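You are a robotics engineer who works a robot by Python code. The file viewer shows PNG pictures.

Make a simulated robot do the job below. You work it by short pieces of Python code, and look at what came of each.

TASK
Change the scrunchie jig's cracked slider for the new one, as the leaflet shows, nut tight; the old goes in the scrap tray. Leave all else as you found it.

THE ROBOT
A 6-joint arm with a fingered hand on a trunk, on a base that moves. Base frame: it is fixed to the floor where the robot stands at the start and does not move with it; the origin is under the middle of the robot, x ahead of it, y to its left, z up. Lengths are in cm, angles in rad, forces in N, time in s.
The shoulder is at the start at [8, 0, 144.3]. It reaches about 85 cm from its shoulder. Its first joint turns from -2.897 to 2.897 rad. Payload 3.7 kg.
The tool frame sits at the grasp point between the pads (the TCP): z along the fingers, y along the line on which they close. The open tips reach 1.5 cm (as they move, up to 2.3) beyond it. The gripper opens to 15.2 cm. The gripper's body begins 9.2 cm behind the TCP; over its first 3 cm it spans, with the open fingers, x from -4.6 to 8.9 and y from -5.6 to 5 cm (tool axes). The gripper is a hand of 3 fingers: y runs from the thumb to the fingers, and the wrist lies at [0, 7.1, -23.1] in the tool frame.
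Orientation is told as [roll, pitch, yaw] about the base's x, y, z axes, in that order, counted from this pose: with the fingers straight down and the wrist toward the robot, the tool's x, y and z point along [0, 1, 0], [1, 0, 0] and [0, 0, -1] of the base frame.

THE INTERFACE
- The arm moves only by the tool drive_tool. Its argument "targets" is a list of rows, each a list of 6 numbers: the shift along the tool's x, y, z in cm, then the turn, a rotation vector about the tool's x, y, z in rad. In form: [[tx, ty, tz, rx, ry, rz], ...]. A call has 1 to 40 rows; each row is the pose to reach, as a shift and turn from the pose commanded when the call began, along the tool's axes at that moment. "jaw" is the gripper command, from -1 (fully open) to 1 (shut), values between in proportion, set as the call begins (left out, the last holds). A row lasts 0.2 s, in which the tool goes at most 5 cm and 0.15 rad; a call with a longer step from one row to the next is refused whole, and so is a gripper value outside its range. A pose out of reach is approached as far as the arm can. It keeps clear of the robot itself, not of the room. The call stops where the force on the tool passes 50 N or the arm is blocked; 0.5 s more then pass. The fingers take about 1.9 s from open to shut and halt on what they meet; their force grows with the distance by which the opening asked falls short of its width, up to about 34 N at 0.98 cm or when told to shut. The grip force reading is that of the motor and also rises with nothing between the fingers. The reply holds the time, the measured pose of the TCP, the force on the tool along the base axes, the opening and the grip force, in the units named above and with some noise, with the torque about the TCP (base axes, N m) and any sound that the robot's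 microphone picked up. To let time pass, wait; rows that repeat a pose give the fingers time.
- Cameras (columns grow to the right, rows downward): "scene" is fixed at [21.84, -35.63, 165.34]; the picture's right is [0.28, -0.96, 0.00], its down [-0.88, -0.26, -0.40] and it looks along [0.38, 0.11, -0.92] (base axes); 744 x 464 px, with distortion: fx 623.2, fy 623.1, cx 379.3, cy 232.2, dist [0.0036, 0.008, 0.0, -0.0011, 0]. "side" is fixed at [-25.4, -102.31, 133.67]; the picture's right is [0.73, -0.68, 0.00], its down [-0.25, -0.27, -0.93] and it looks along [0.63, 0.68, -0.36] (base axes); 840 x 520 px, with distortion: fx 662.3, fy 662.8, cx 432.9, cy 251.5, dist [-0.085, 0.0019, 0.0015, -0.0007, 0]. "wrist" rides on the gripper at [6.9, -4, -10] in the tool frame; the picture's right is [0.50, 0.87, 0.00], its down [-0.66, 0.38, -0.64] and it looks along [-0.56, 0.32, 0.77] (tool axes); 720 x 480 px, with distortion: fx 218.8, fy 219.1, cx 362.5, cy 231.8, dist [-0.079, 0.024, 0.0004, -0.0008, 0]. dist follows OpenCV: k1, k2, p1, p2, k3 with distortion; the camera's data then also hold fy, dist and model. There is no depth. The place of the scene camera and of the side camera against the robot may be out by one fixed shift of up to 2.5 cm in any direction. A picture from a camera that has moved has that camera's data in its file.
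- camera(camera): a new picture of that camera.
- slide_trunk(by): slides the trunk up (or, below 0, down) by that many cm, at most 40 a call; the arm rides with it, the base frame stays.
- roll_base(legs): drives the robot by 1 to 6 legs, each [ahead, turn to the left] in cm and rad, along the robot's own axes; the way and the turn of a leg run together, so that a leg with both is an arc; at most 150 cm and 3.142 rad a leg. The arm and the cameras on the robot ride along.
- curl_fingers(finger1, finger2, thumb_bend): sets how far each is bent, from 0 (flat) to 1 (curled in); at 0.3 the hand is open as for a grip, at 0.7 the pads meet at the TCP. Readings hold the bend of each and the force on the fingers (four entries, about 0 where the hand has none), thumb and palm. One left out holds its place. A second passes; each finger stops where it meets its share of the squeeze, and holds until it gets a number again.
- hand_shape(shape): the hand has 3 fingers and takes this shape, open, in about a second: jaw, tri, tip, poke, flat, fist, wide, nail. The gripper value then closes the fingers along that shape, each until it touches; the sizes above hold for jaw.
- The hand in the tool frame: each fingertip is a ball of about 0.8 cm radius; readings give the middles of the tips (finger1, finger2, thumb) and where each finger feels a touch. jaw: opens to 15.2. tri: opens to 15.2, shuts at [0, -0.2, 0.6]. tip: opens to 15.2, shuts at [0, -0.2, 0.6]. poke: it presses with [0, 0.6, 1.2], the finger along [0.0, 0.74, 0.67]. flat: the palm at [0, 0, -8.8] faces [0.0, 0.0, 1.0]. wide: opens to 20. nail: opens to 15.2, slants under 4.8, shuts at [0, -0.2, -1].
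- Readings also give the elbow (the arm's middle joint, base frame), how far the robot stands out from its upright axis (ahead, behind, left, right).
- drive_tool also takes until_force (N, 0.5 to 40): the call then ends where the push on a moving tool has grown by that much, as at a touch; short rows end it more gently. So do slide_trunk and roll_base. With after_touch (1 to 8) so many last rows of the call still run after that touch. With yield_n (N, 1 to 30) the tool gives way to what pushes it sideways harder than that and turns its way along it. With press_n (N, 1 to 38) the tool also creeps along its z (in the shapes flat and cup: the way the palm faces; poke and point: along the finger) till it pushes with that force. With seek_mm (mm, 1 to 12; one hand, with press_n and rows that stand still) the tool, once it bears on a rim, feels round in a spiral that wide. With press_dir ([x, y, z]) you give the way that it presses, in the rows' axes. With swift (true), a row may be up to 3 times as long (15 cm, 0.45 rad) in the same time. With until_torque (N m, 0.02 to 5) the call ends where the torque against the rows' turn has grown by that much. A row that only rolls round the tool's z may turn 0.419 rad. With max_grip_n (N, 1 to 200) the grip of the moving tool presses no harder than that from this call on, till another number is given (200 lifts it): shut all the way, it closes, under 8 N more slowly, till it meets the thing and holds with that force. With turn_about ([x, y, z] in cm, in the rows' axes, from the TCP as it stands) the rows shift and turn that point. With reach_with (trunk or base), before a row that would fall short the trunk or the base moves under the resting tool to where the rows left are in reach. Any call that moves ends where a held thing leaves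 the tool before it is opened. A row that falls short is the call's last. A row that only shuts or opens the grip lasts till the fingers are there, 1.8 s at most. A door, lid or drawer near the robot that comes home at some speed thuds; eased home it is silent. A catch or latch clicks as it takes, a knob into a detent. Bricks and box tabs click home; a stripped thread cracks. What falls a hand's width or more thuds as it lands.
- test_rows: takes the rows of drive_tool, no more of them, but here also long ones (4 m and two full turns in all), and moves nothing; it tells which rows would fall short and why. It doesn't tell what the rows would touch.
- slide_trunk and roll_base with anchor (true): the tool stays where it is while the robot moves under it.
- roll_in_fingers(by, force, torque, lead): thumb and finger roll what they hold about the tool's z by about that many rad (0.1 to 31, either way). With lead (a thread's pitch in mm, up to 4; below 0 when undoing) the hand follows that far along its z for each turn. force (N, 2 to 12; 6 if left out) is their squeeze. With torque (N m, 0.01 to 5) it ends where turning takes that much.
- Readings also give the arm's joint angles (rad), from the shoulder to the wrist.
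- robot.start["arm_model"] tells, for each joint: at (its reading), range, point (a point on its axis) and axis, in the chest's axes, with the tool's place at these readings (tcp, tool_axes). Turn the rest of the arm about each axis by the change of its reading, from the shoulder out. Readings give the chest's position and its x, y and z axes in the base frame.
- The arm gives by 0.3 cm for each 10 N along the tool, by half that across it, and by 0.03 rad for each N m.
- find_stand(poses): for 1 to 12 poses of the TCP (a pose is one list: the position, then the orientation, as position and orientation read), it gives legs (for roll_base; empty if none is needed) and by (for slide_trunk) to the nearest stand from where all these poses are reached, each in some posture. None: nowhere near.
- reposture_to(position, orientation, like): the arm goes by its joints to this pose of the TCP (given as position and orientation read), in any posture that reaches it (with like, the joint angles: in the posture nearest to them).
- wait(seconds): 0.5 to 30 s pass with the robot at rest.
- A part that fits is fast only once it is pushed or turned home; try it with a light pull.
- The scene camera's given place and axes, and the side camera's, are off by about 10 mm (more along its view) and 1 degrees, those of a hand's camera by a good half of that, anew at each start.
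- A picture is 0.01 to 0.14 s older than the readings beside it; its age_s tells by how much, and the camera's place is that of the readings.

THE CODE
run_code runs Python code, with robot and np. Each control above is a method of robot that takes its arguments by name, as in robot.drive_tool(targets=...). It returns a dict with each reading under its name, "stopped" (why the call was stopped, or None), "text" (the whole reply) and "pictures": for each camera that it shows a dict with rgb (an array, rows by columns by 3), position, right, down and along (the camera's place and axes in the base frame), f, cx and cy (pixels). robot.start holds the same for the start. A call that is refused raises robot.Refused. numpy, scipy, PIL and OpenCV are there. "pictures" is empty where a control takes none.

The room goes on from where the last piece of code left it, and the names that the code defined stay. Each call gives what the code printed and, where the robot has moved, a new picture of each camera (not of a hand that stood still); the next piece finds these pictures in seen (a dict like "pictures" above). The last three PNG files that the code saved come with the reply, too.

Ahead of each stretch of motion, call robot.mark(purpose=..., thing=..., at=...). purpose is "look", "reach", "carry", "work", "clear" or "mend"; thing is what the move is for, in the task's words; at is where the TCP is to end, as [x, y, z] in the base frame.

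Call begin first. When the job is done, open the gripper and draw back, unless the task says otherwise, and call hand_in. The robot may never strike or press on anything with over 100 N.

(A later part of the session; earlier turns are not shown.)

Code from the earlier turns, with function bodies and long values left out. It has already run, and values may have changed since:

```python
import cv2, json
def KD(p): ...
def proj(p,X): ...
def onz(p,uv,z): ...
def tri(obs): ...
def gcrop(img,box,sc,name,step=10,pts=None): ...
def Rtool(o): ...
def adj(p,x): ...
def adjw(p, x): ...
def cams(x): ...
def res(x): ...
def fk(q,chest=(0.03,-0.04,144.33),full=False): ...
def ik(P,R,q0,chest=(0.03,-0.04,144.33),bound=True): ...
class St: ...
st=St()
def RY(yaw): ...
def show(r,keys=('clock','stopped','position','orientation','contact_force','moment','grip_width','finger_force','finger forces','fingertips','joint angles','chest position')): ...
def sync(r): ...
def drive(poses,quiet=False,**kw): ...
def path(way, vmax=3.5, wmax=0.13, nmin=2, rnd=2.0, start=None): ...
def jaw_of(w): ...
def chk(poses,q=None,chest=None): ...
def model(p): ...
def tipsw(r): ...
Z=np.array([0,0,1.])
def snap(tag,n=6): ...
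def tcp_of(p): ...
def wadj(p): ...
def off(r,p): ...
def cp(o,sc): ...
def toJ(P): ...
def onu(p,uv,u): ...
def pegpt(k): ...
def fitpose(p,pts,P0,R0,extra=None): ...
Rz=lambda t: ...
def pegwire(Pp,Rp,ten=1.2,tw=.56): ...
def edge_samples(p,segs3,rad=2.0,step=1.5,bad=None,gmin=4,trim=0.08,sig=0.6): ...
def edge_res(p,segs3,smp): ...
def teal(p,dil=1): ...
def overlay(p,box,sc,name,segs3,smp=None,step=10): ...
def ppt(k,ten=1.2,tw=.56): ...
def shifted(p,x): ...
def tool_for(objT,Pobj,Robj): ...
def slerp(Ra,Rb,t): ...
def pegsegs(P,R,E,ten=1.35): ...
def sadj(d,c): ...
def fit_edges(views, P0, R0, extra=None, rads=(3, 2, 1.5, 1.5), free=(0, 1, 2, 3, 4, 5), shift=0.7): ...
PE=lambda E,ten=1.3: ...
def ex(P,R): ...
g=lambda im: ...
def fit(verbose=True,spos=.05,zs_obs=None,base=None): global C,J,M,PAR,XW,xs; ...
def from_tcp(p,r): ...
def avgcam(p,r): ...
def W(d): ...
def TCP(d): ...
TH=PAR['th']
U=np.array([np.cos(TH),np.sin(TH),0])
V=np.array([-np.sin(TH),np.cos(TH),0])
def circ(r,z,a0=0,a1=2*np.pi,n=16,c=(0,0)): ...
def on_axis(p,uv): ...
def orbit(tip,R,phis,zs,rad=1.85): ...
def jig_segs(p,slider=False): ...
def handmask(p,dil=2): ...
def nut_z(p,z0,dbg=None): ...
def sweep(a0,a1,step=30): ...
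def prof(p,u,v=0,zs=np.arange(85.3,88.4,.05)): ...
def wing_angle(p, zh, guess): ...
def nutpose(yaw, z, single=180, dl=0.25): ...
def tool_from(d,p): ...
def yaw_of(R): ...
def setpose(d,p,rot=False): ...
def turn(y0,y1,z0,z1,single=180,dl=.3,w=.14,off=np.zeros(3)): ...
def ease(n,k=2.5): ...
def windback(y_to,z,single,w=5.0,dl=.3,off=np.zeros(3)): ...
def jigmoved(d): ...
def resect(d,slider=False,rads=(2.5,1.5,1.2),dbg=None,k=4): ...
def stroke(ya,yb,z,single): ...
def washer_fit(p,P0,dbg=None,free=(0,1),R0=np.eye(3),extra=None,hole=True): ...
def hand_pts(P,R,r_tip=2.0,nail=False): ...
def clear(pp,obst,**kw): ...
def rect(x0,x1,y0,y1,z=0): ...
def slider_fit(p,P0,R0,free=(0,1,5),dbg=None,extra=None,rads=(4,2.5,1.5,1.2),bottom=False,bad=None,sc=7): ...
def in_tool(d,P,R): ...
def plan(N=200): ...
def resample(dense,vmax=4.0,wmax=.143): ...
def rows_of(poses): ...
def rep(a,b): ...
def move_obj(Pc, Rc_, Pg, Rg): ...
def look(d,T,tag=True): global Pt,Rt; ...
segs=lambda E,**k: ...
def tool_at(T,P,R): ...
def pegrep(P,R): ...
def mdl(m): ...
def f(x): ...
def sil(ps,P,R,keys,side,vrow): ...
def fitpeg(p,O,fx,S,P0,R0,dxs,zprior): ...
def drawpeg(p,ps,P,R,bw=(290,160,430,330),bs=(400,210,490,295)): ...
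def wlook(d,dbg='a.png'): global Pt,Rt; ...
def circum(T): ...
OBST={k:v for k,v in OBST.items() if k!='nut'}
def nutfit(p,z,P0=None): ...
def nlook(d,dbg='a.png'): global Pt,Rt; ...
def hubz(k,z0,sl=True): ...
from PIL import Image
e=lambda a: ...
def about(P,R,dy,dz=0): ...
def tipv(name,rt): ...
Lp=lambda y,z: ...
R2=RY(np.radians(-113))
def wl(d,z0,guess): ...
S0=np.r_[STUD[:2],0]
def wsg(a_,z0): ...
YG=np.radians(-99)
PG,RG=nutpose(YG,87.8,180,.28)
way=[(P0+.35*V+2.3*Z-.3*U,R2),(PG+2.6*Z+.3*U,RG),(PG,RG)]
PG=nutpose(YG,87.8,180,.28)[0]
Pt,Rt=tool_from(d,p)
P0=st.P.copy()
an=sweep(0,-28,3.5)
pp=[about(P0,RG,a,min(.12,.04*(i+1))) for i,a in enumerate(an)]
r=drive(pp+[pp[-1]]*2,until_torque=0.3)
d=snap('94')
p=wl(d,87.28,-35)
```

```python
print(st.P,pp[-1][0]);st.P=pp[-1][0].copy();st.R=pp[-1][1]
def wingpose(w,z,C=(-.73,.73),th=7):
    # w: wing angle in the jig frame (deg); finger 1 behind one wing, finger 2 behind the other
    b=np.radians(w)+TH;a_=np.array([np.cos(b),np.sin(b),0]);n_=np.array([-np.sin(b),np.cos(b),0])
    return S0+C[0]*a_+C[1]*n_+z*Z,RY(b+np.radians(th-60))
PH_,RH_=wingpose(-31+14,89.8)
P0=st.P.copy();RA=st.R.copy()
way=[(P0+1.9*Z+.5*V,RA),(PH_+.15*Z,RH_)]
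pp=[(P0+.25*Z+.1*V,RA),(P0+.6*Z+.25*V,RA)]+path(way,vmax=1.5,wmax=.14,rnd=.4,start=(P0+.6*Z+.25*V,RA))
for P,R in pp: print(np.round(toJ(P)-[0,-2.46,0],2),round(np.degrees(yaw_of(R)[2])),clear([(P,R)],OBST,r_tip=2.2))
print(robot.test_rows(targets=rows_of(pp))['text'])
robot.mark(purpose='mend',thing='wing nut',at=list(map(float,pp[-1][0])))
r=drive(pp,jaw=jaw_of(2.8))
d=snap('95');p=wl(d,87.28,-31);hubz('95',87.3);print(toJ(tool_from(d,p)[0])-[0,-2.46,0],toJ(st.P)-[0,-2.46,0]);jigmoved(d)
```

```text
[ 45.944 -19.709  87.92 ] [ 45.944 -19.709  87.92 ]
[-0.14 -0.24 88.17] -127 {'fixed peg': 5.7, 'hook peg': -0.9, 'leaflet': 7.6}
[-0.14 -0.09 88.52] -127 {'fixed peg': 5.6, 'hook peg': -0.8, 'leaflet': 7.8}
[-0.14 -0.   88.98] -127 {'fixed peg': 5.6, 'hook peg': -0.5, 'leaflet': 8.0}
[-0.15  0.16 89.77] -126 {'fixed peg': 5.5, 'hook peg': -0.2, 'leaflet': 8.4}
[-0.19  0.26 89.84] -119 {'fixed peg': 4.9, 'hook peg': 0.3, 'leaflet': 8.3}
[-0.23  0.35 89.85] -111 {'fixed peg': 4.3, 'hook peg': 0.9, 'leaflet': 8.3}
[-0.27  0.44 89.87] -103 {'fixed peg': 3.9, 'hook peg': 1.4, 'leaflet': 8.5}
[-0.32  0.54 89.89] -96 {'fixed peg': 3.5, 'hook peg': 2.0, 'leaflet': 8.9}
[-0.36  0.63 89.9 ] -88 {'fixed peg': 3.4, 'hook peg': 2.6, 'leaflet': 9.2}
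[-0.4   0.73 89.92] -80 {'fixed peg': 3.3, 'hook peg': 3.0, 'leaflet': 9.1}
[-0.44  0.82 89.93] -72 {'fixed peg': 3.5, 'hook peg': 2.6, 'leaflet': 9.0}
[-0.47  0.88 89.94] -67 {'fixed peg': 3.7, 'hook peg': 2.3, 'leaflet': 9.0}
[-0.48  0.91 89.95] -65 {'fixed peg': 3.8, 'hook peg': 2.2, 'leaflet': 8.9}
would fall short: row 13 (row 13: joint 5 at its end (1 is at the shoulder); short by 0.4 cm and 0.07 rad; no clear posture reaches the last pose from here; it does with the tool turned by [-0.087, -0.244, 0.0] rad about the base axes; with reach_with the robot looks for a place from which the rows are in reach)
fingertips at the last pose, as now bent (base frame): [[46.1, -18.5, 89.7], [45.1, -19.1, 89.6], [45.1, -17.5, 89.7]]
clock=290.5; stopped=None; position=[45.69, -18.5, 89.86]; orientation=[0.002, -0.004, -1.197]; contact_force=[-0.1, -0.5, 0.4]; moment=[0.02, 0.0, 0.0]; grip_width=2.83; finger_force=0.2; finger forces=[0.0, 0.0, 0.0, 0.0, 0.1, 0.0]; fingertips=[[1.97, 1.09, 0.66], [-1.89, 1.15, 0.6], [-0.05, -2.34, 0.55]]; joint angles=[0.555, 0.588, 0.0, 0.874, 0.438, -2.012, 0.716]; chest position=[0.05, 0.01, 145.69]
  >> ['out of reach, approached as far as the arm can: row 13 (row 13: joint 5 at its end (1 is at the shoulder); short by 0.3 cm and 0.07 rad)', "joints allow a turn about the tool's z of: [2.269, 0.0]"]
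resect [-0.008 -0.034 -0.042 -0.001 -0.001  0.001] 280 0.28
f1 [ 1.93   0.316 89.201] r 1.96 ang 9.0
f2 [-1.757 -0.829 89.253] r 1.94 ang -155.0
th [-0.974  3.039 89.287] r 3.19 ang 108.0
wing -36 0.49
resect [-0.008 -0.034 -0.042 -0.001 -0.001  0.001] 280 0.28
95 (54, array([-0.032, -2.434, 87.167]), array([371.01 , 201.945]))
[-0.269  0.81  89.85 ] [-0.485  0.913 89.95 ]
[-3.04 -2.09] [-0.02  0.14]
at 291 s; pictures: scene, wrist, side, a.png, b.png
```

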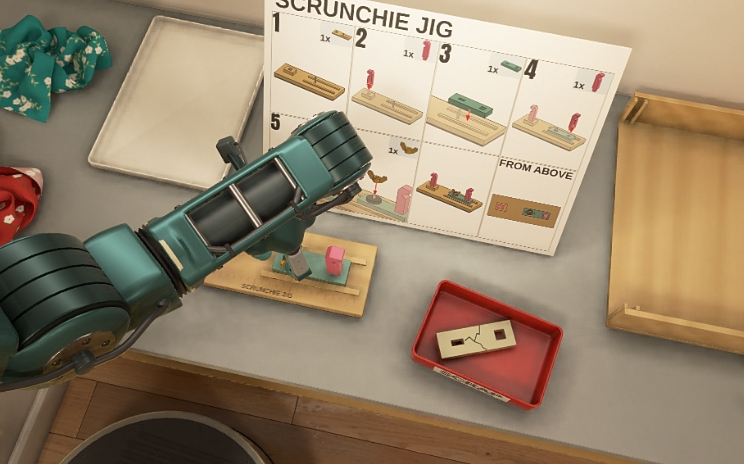

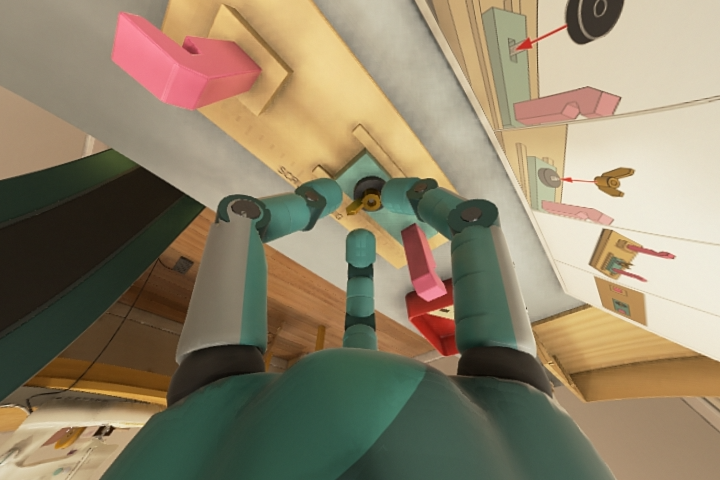

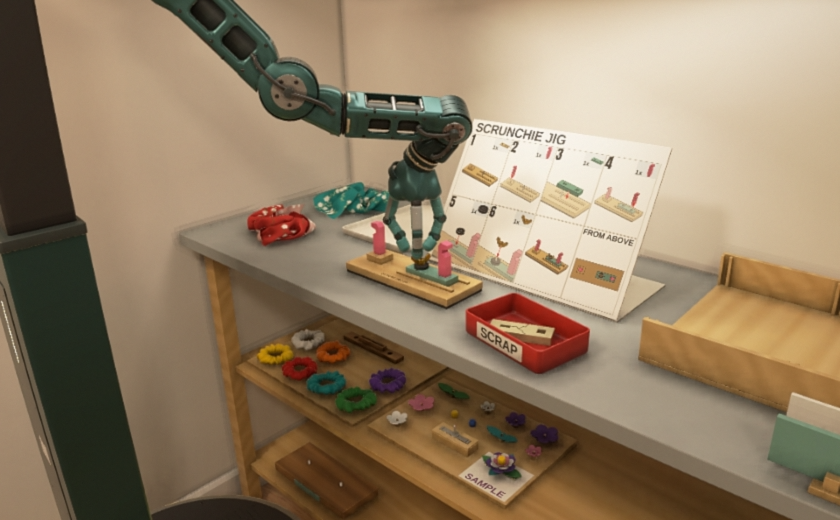

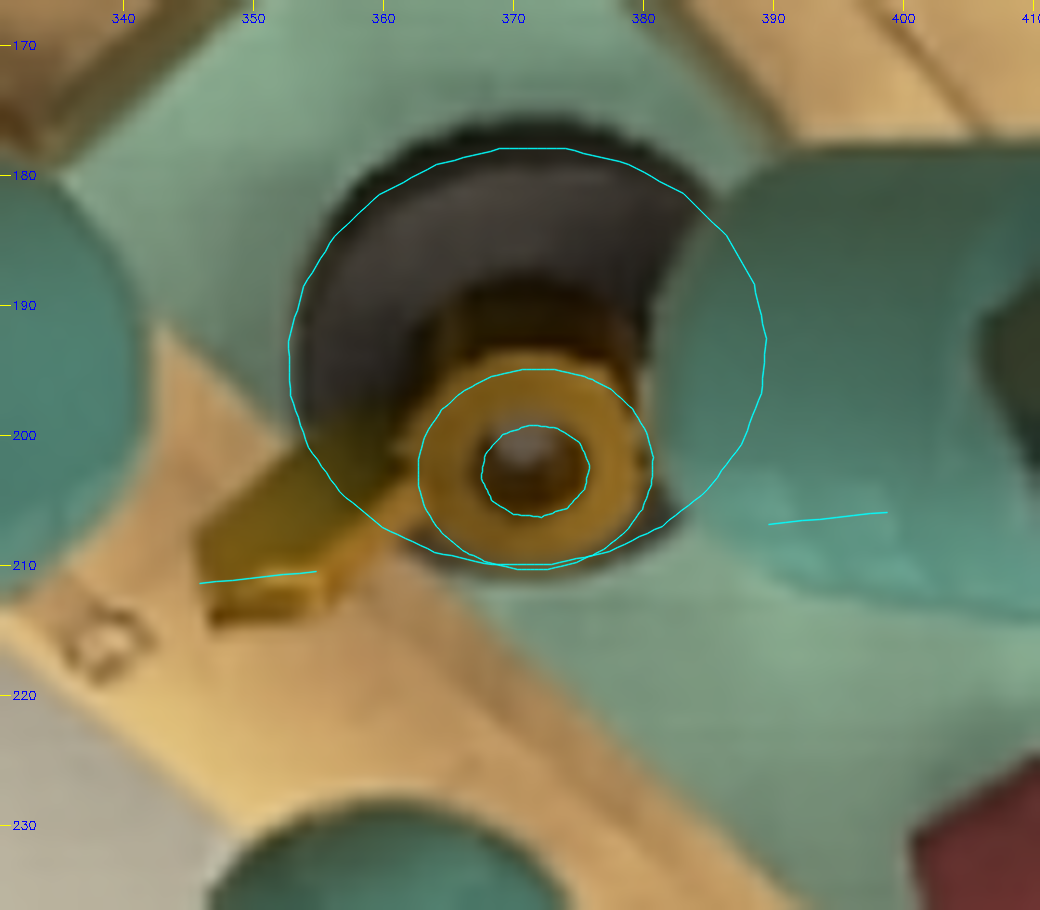

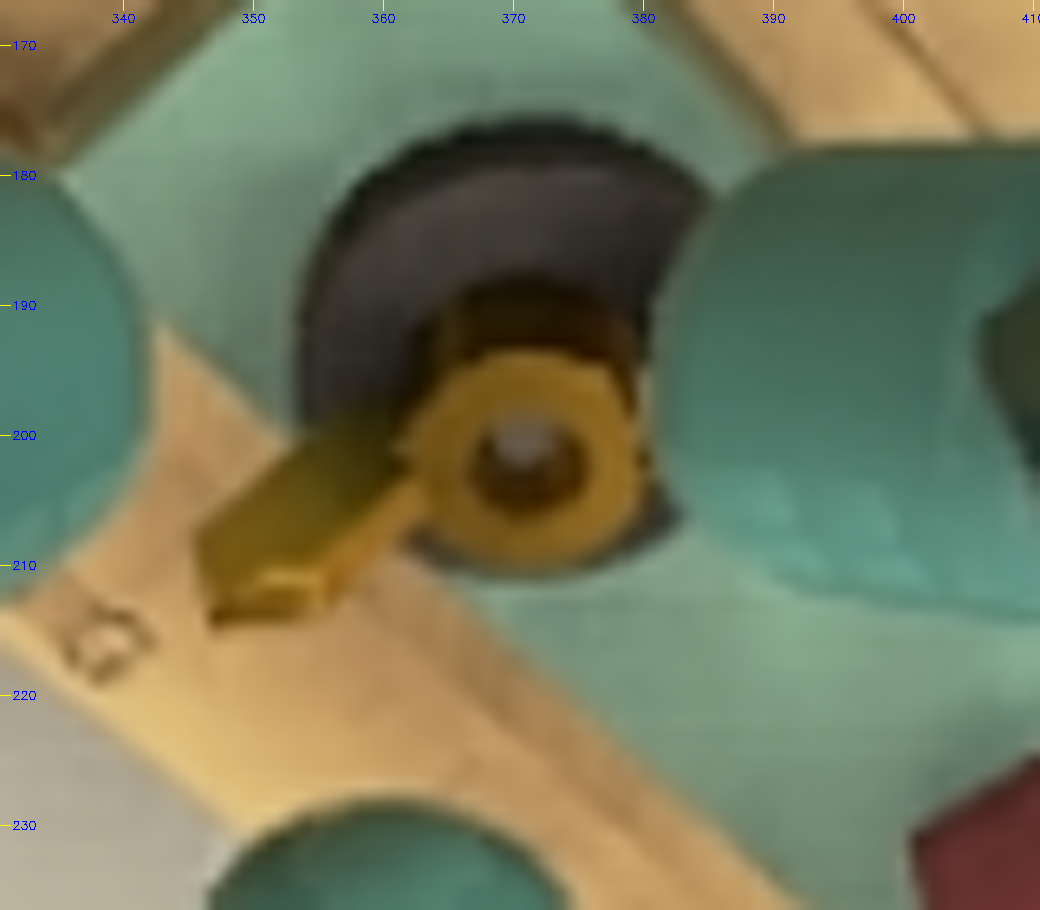

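```python
print(robot.test_rows(targets=[[0,0,0,0,0,0]])['text'])
print(robot.test_rows(targets=[[30,0,0,0,0,0]])['text'])
Rm=Rtool(r['orientation']);Pm=np.array(r['position'])
for nm,(P,R) in (('meas',(Pm,Rm)),('cmd',(st.P,st.R))):
    print(nm,[np.round(P+R@np.array(t),2) for t in r['fingertips']],np.round(P+R@(np.array(r['fingertips'][0])+[30,0,0]),2))
sg=sum([[(S0+s*1.2*w_+88.05*Z,S0+s*1.83*w_+88.05*Z) for s in(-1,)] for w_ in [np.cos(np.radians(a_))*U+np.sin(np.radians(a_))*V for a_ in(-28,-33,-38)]],[])
overlay(p,(335,190,385,230),20,'a.png',sg)
```

```text
every row is in reach
fingertips at the last pose, as now bent (base frame): [[48.0, -18.8, 89.1], [44.4, -20.2, 89.2], [44.9, -16.4, 89.2]]
would fall short: row 1 (row 1: the arm is stretched; short by 24.4 cm and 0.0 rad; no clear posture reaches the last pose from here; with reach_with the robot looks for a place from which the rows are in reach)
fingertips at the last pose, as now bent (base frame): [[75.9, -7.8, 89.1], [72.3, -9.2, 89.2], [72.8, -5.4, 89.2]]
meas [array([ 47.92, -18.8 ,  89.21]), array([ 44.35, -20.26,  89.26]), array([ 44.79, -16.34,  89.3 ])] [75.85 -7.84 89.27]
cmd [array([ 47.74, -18.64,  89.29]), array([ 44.27, -20.34,  89.35]), array([ 44.45, -16.39,  89.4 ])] [74.87 -5.84 89.29]
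at 291 s; pictures: scene, wrist, side, a.png
```

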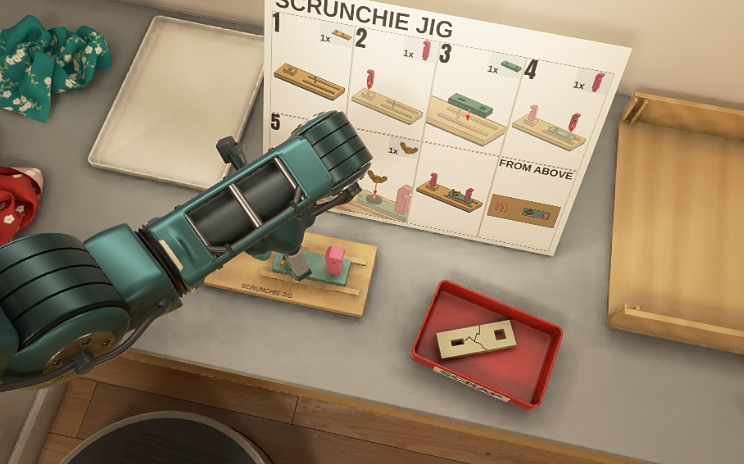

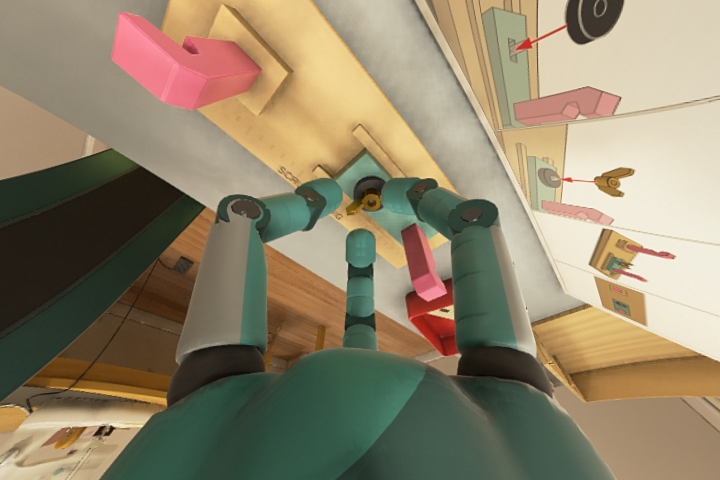

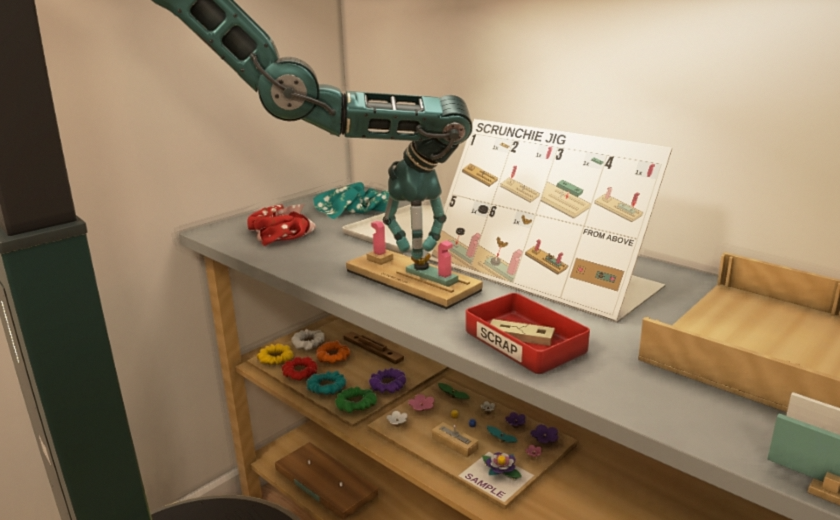

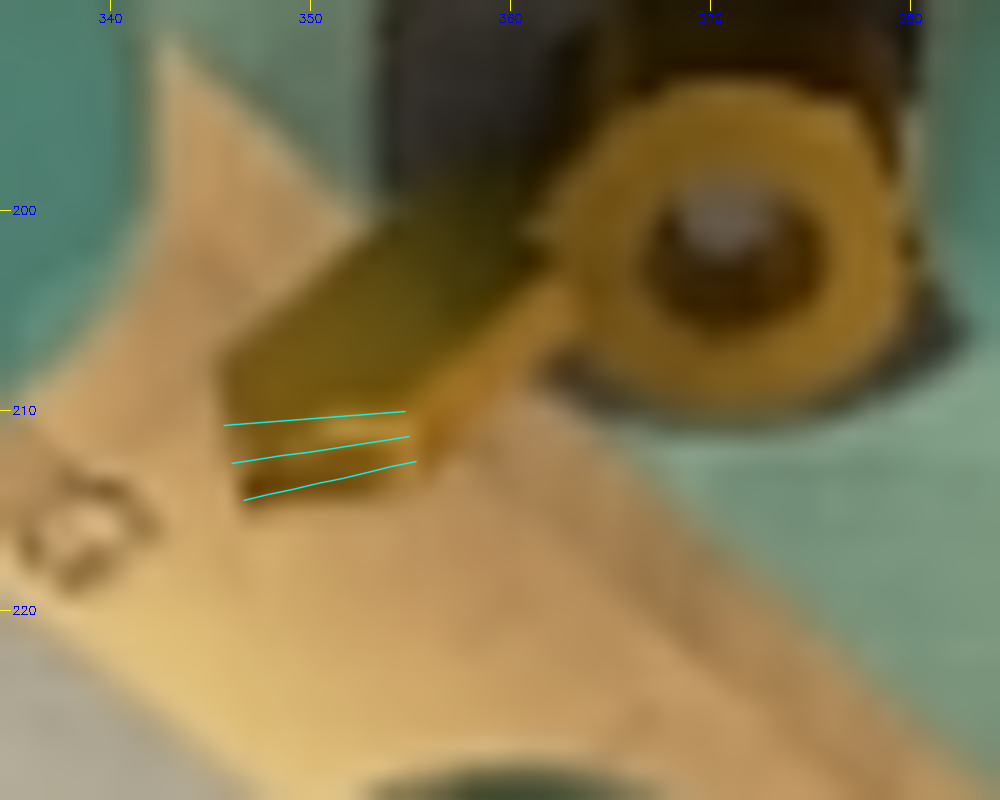

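```python
st.P=Pm+np.array([.02,0,-.05]);st.R=Rm
pp=[wingpose(w_,z_) for w_,z_ in((-21.5,89.4),(-22,88.8),(-22.5,88.25),(-24,87.98),(-28,87.92),(-31,87.92),(-32,87.92))]
print(robot.test_rows(targets=rows_of(pp))['text'])
robot.mark(purpose='reach',thing='wing nut',at=list(map(float,pp[-1][0])))
r=drive(pp,until_force=4)
d=snap('96');p=wl(d,87.26,-33);print(toJ(tool_from(d,p)[0])-[0,-2.46,0],toJ(st.P)-[0,-2.46,0],r['bend'])
```

```text
every row is in reach
fingertips at the last pose, as now bent (base frame): [[47.9, -19.1, 87.2], [44.1, -19.8, 87.3], [45.3, -16.1, 87.3]]
clock=292.5; stopped=None; position=[45.87, -18.34, 87.99]; orientation=[-0.003, 0.007, -1.394]; contact_force=[0.9, 0.0, 0.6]; moment=[0.0, -0.02, -0.01]; grip_width=2.91; finger_force=0.0; finger forces=[0.5, 0.0, 0.0, 0.0, 0.1, 0.1]; fingertips=[[1.92, 1.08, 0.62], [-1.89, 1.15, 0.6], [-0.05, -2.34, 0.55]]; joint angles=[0.576, 0.579, 0.0, 0.81, 0.517, -1.876, 0.853]; chest position=[0.04, 0.01, 145.69]
  >> ['touch: [[1.61, 1.79, 0.41], -, -]', "joints allow a turn about the tool's z of: [2.094, -3.84]"]
resect [-0.132  0.005 -0.104 -0.002  0.001  0.003] 346 0.42
f1 [ 1.744  0.055 87.229] r 1.75 ang 2.0
f2 [-2.044 -0.353 87.266] r 2.07 ang -170.0
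th [-0.521  3.286 87.328] r 3.33 ang 99.0
wing -35 0.71
[-0.261  0.957 87.864] [-0.232  1.007 87.92 ] [0.63, 0.63, 0.62]
at 292 s; pictures: scene, wrist, side, a.png, b.png
```

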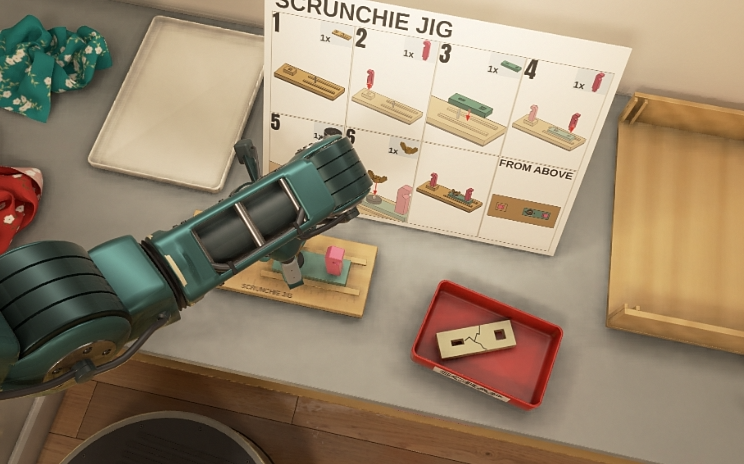

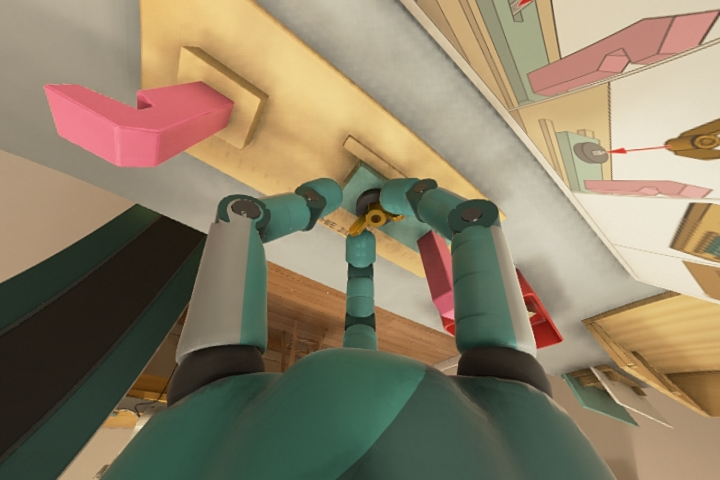

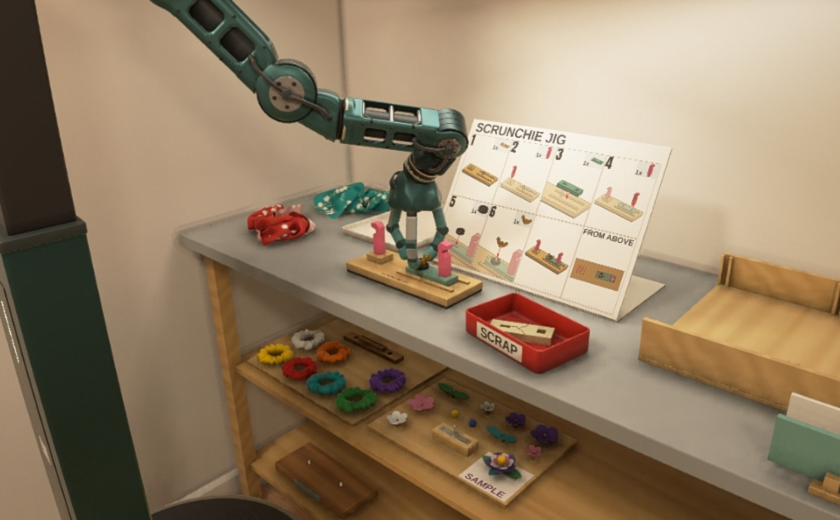

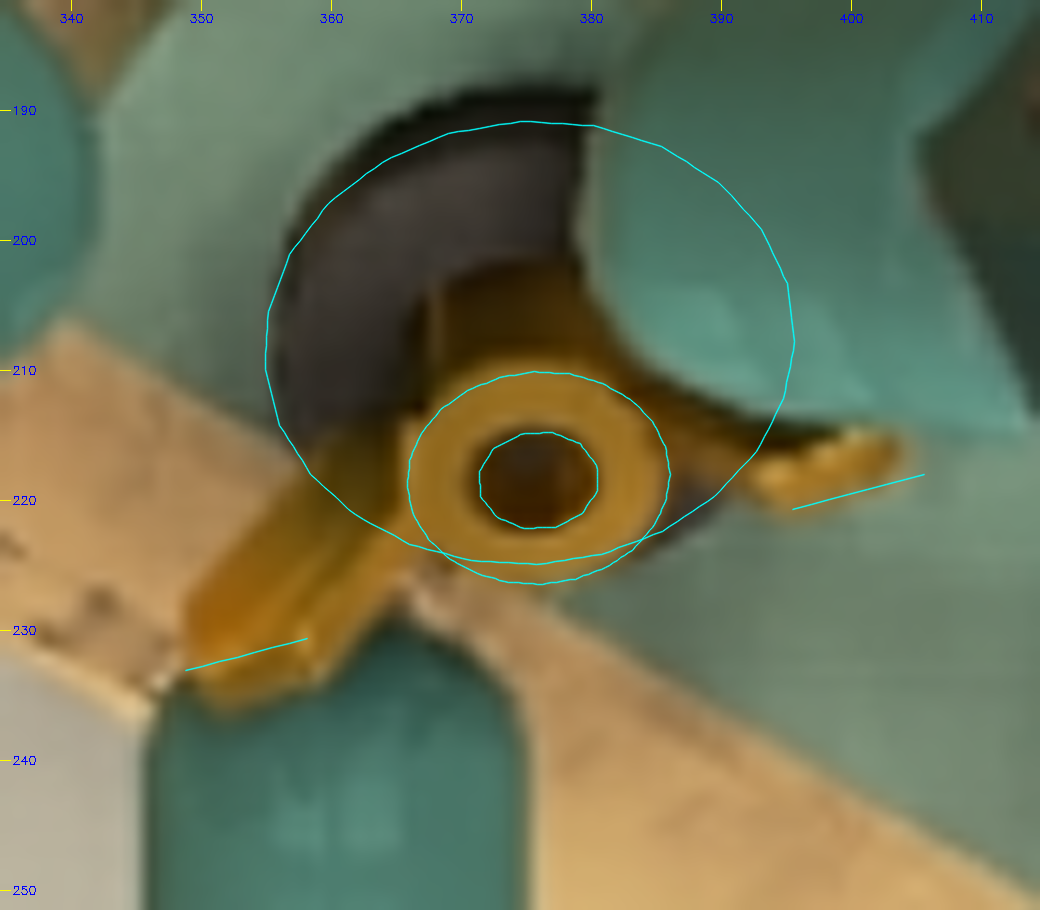

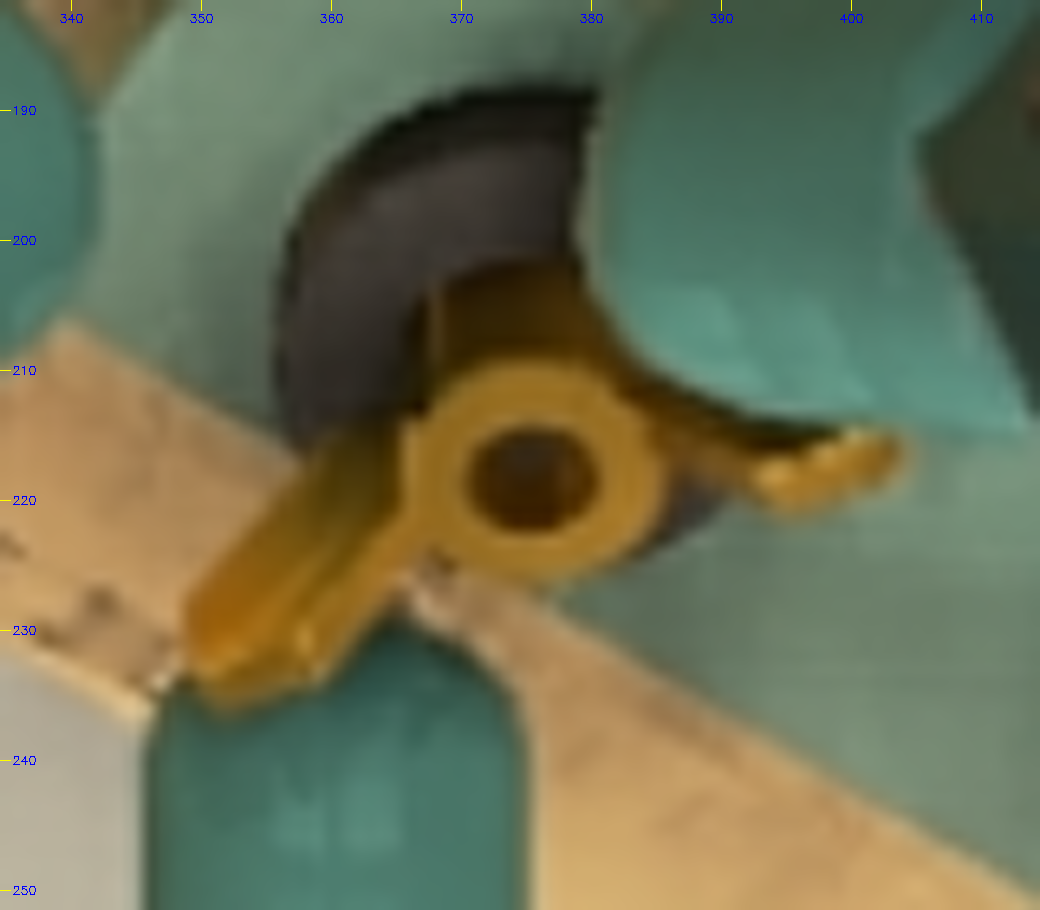

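```python
robot.mark(purpose='work',thing='wing nut',at=list(map(float,st.P)))
r=robot.curl_fingers(finger2=0.68);st.r=r;show(r);print(r['bend'])
d=snap('97');p=wl(d,87.26,-33);print(toJ(tool_from(d,p)[0])-[0,-2.46,0])
```

```text
clock=293.8; stopped=None; position=[45.68, -18.48, 87.9]; orientation=[-0.007, 0.007, -1.392]; contact_force=[-2.0, -1.7, 1.0]; moment=[-0.04, 0.05, 0.1]; grip_width=2.45; finger_force=5.3; finger forces=[3.6, 6.4, 0.0, 0.0, 0.0, 0.0]; fingertips=[[1.94, 1.11, 0.56], [-1.4, 0.78, 0.83], [-0.05, -2.34, 0.55]]; joint angles=[0.576, 0.579, 0.0, 0.812, 0.513, -1.88, 0.853]; chest position=[-0.07, -0.16, 145.64]
  >> ['mean force: [-1.0, -0.85, 0.27]', 'touch: [[1.69, 1.72, 0.51], [-0.94, 0.73, 1.42], -]']
[0.62, 0.65, 0.62]
resect [-0.065  0.023 -0.074 -0.002  0.001 -0.   ] 358 0.41
f1 [ 1.617 -0.049 87.27 ] r 1.62 ang -2.0
f2 [-1.742 -0.014 87.029] r 1.74 ang -180.0
th [-0.671  3.212 87.313] r 3.28 ang 102.0
wing -37 0.56
[-0.409  0.883 87.851]
at 294 s; pictures: scene, wrist, side, a.png, b.png
```

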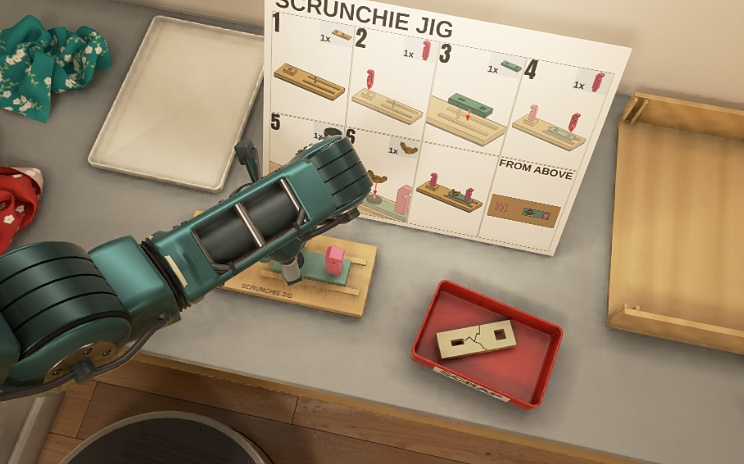

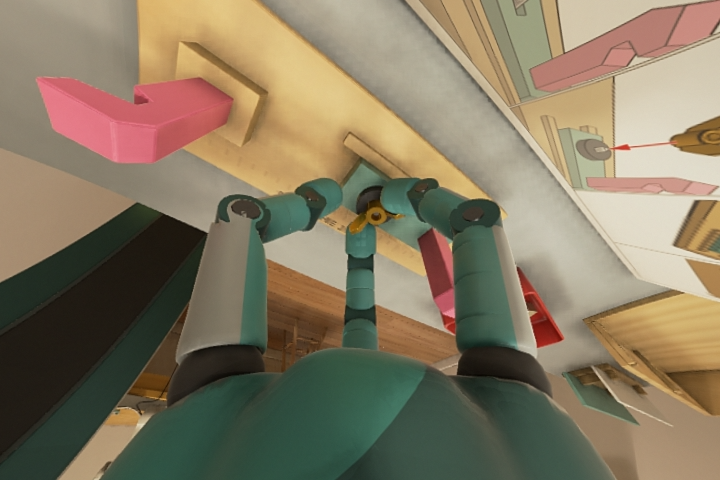

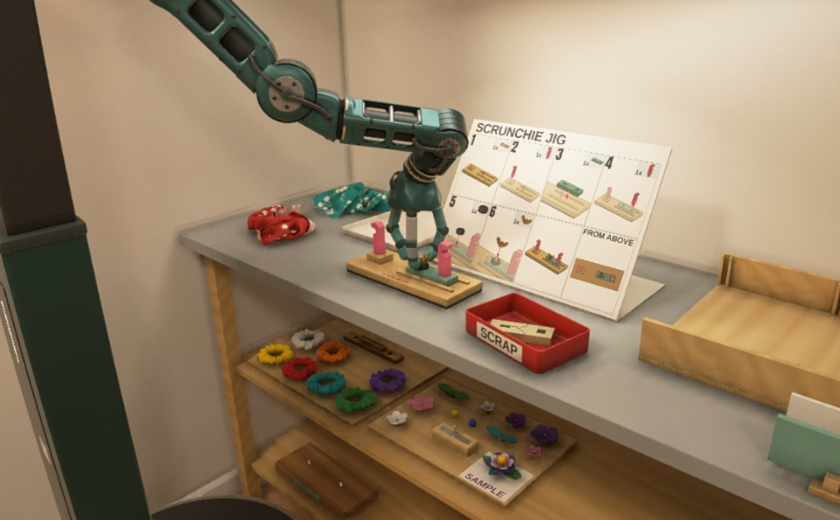

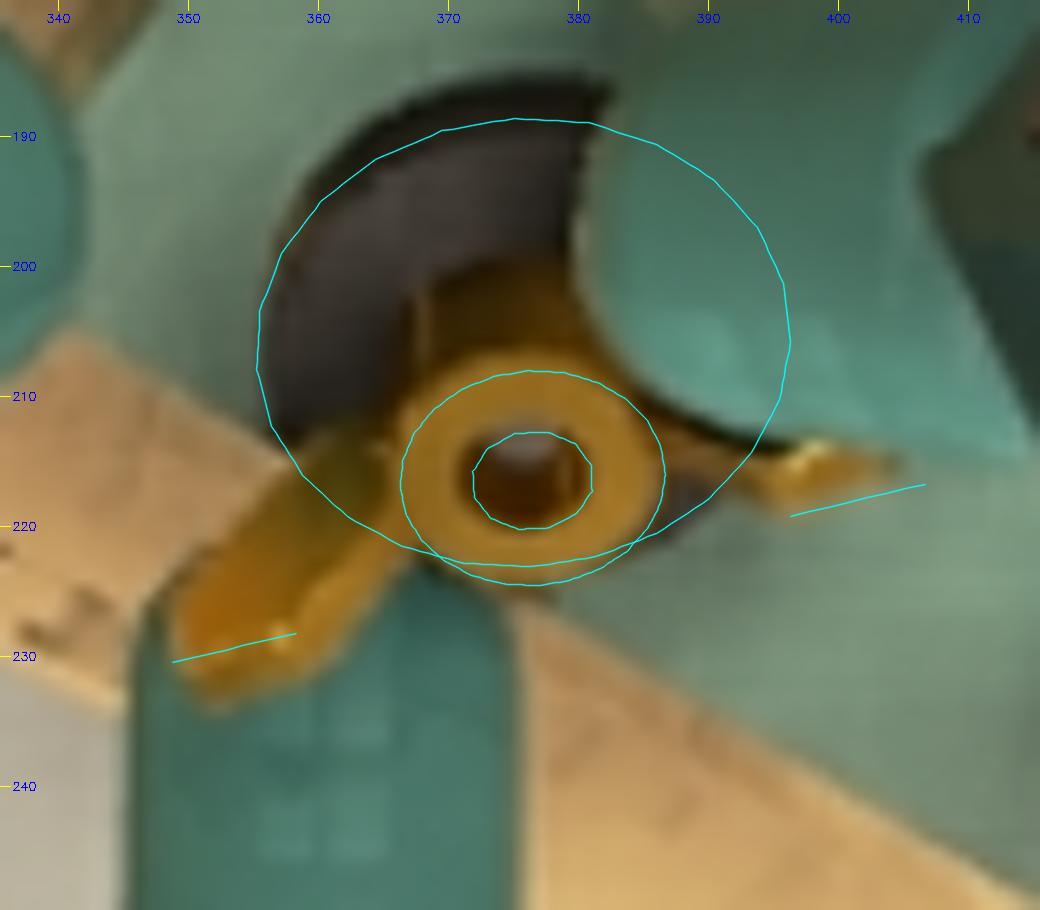

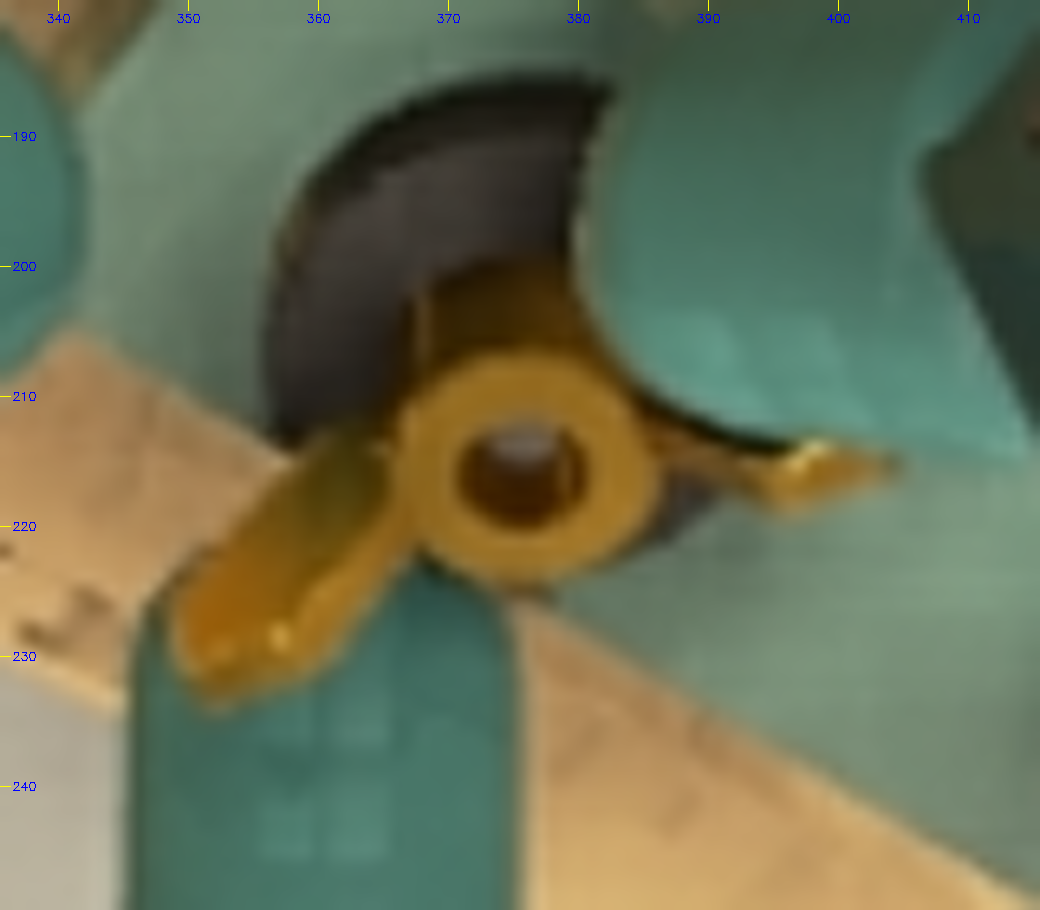

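```python
P0=st.P.copy();RA=st.R.copy()
an=sweep(0,-36,3.0)
pp=[about(P0,RA,a,min(.18,.06*(i+1))) for i,a in enumerate(an)]
print(len(pp),clear(pp,OBST,r_tip=2.2),robot.test_rows(targets=rows_of(pp))['text'])
robot.mark(purpose='work',thing='wing nut',at=list(map(float,pp[-1][0])))
r=drive(pp+[pp[-1]]*2,until_torque=0.22);print(np.degrees(r['orientation'][2]))
d=snap('98');p=wl(d,87.26,-50);print(toJ(tool_from(d,p)[0])-[0,-2.46,0]);jigmoved(d)
```

```text
14 {'fixed peg': 2.5, 'hook peg': 1.1, 'leaflet': 6.9} every row is in reach
fingertips at the last pose, as now bent (base frame): [[47.7, -20.2, 87.5], [44.8, -18.5, 87.3], [47.4, -16.3, 87.5]]
clock=299.5; stopped=None; position=[46.27, -18.33, 87.99]; orientation=[-0.008, 0.003, -2.012]; contact_force=[-0.7, 0.3, -0.8]; moment=[0.01, 0.01, 0.22]; grip_width=2.41; finger_force=6.9; finger forces=[6.6, 7.0, 0.0, 0.1, 0.0, 0.1]; fingertips=[[1.94, 1.11, 0.56], [-1.4, 0.78, 0.83], [-0.05, -2.34, 0.55]]; joint angles=[0.613, 0.429, 0.0, 1.082, 0.689, -1.642, 1.407]; chest position=[0.0, -0.01, 145.71]
  >> ['mean force: [-0.59, -0.15, 0.03]', 'touch: [[1.87, 1.66, 0.46], [-1.11, 0.26, 0.79], -]', "joints allow a turn about the tool's z of: [1.396, -4.538]"]
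-115.27910838032163
resect [-0.01  -0.05  -0.007 -0.001  0.     0.001] 333 0.39
f1 [ 1.314 -1.025 87.436] r 1.67 ang -38.0
f2 [-1.403  0.95  87.195] r 1.69 ang 146.0
th [ 1.342  2.958 87.467] r 3.25 ang 66.0
wing -69 0.5
[ 0.205  0.911 88.014]
[8.69 9.93] [-0.12  0.11]
at 300 s; pictures: scene, wrist, side, a.png, b.png
```

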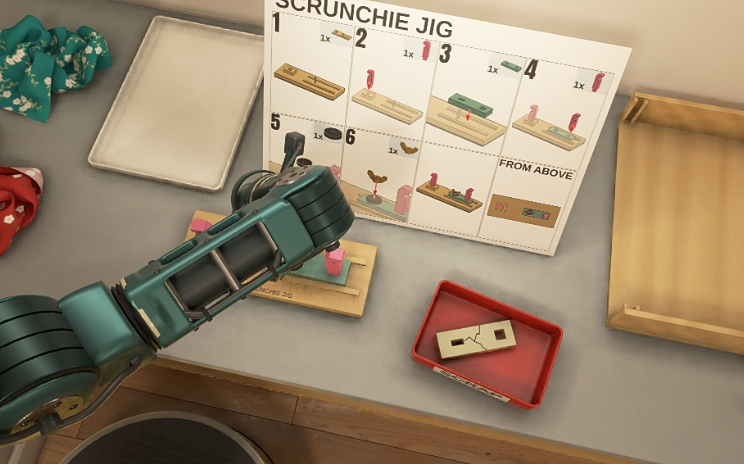

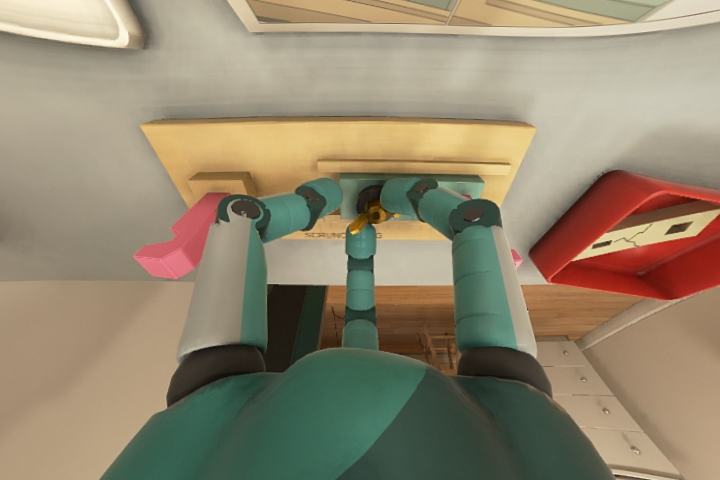

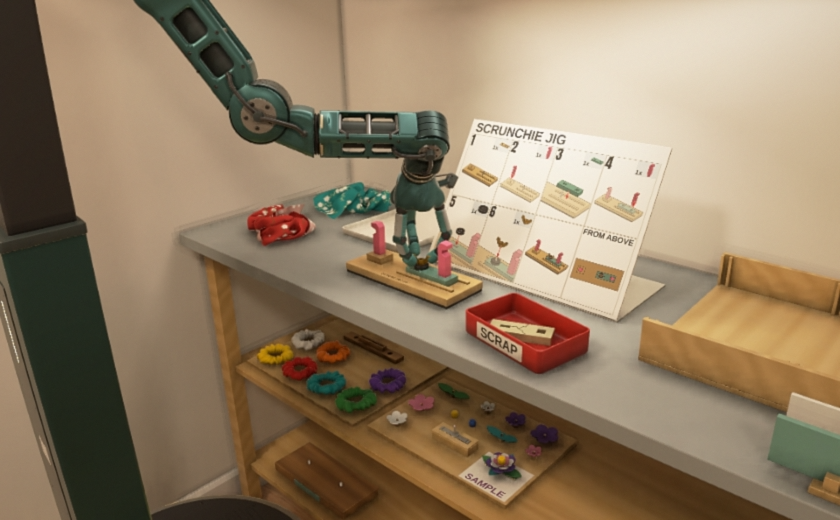

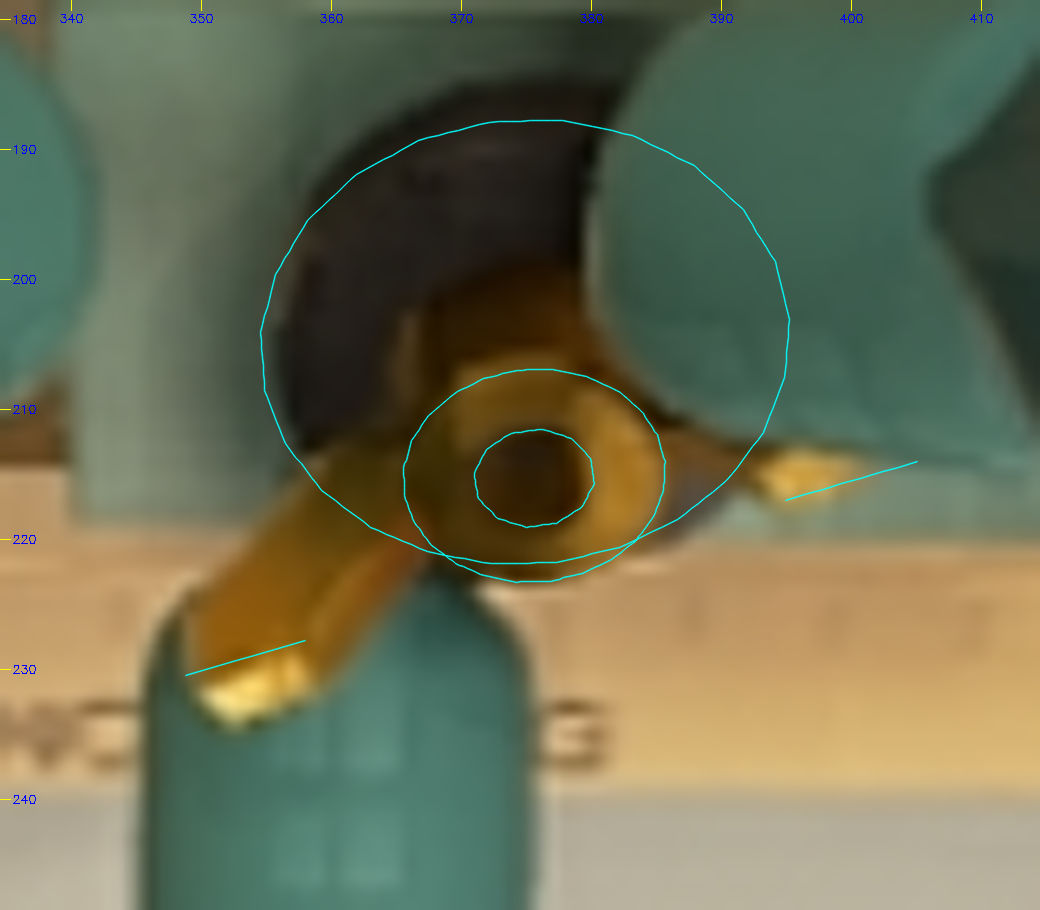

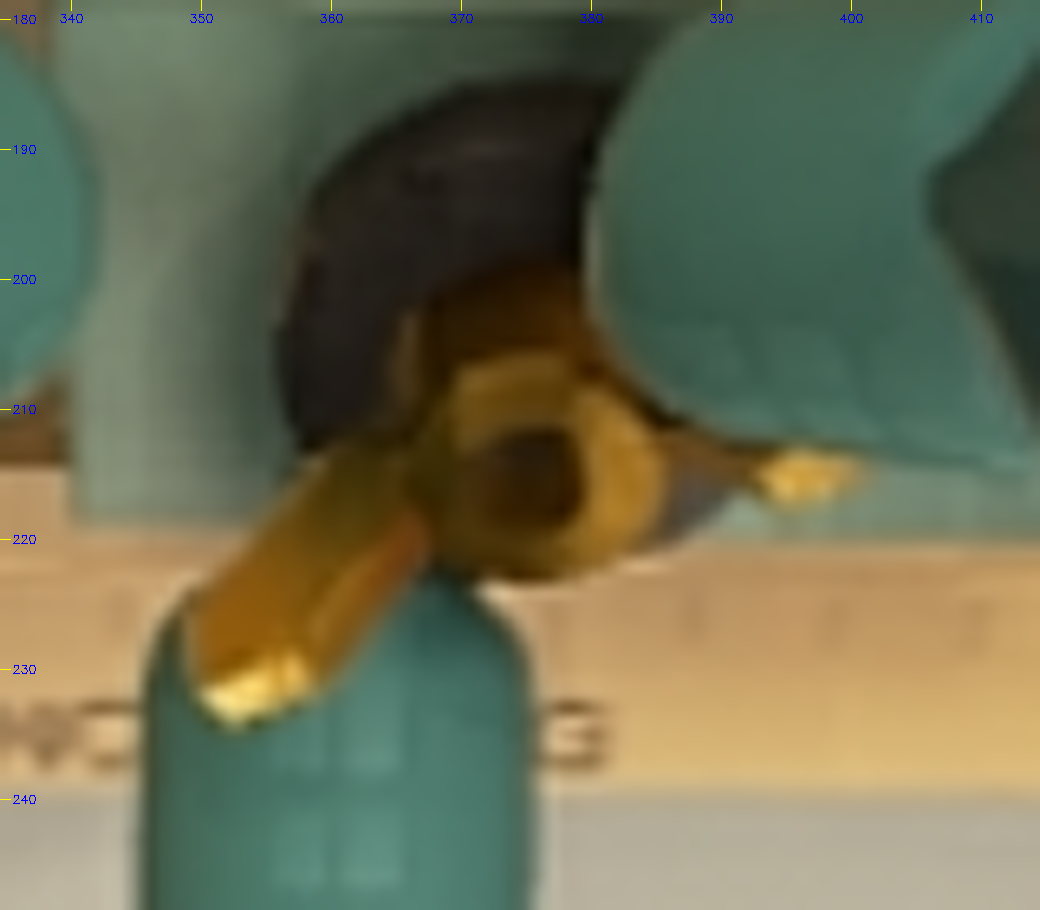

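```python
Pt,Rt=tool_from(d,p)
def rect(p,Pt,Rt,ang,off,name):
    e_=np.array([np.cos(np.radians(ang)),np.sin(np.radians(ang)),0]);n_=np.array([e_[1],-e_[0],0])
    if n_@[6.9,-4,0]<0:n_=-n_
    rr,zz=np.meshgrid(np.arange(-1,8,.01),np.arange(-9,3,.01))
    X=(rr[...,None]*e_+zz[...,None]*np.array([0,0,1.])+off*n_).reshape(-1,3)@Rt.T+Pt
    uv=proj(p,X).reshape(rr.shape+(2,)).astype(np.float32)
    im=cv2.remap(p['rgb'].astype(np.uint8),uv[...,0],uv[...,1],cv2.INTER_CUBIC)
    for k in range(-1,8): cv2.line(im,(int((k+1)*100),0),(int((k+1)*100),1200),(0,255,255),1);cv2.putText(im,str(k),(int((k+1)*100)+3,15),0,.5,(255,0,0),1)
    for k in range(-9,3): cv2.line(im,(0,int((k+9)*100)),(900,int((k+9)*100)),(0,255,255),1);cv2.putText(im,str(k),(3,int((k+9)*100)+15),0,.5,(255,0,0),1)
    Image.fromarray(im).save(name)
rect(p,Pt,Rt,30,.8,'a.png');rect(p,Pt,Rt,30,-.8,'b.png')
gcrop(d['side']['rgb'],(385,195,475,290),11,'c.png',10)
```

```text
at 300 s; pictures: a.png, b.png, c.png
```

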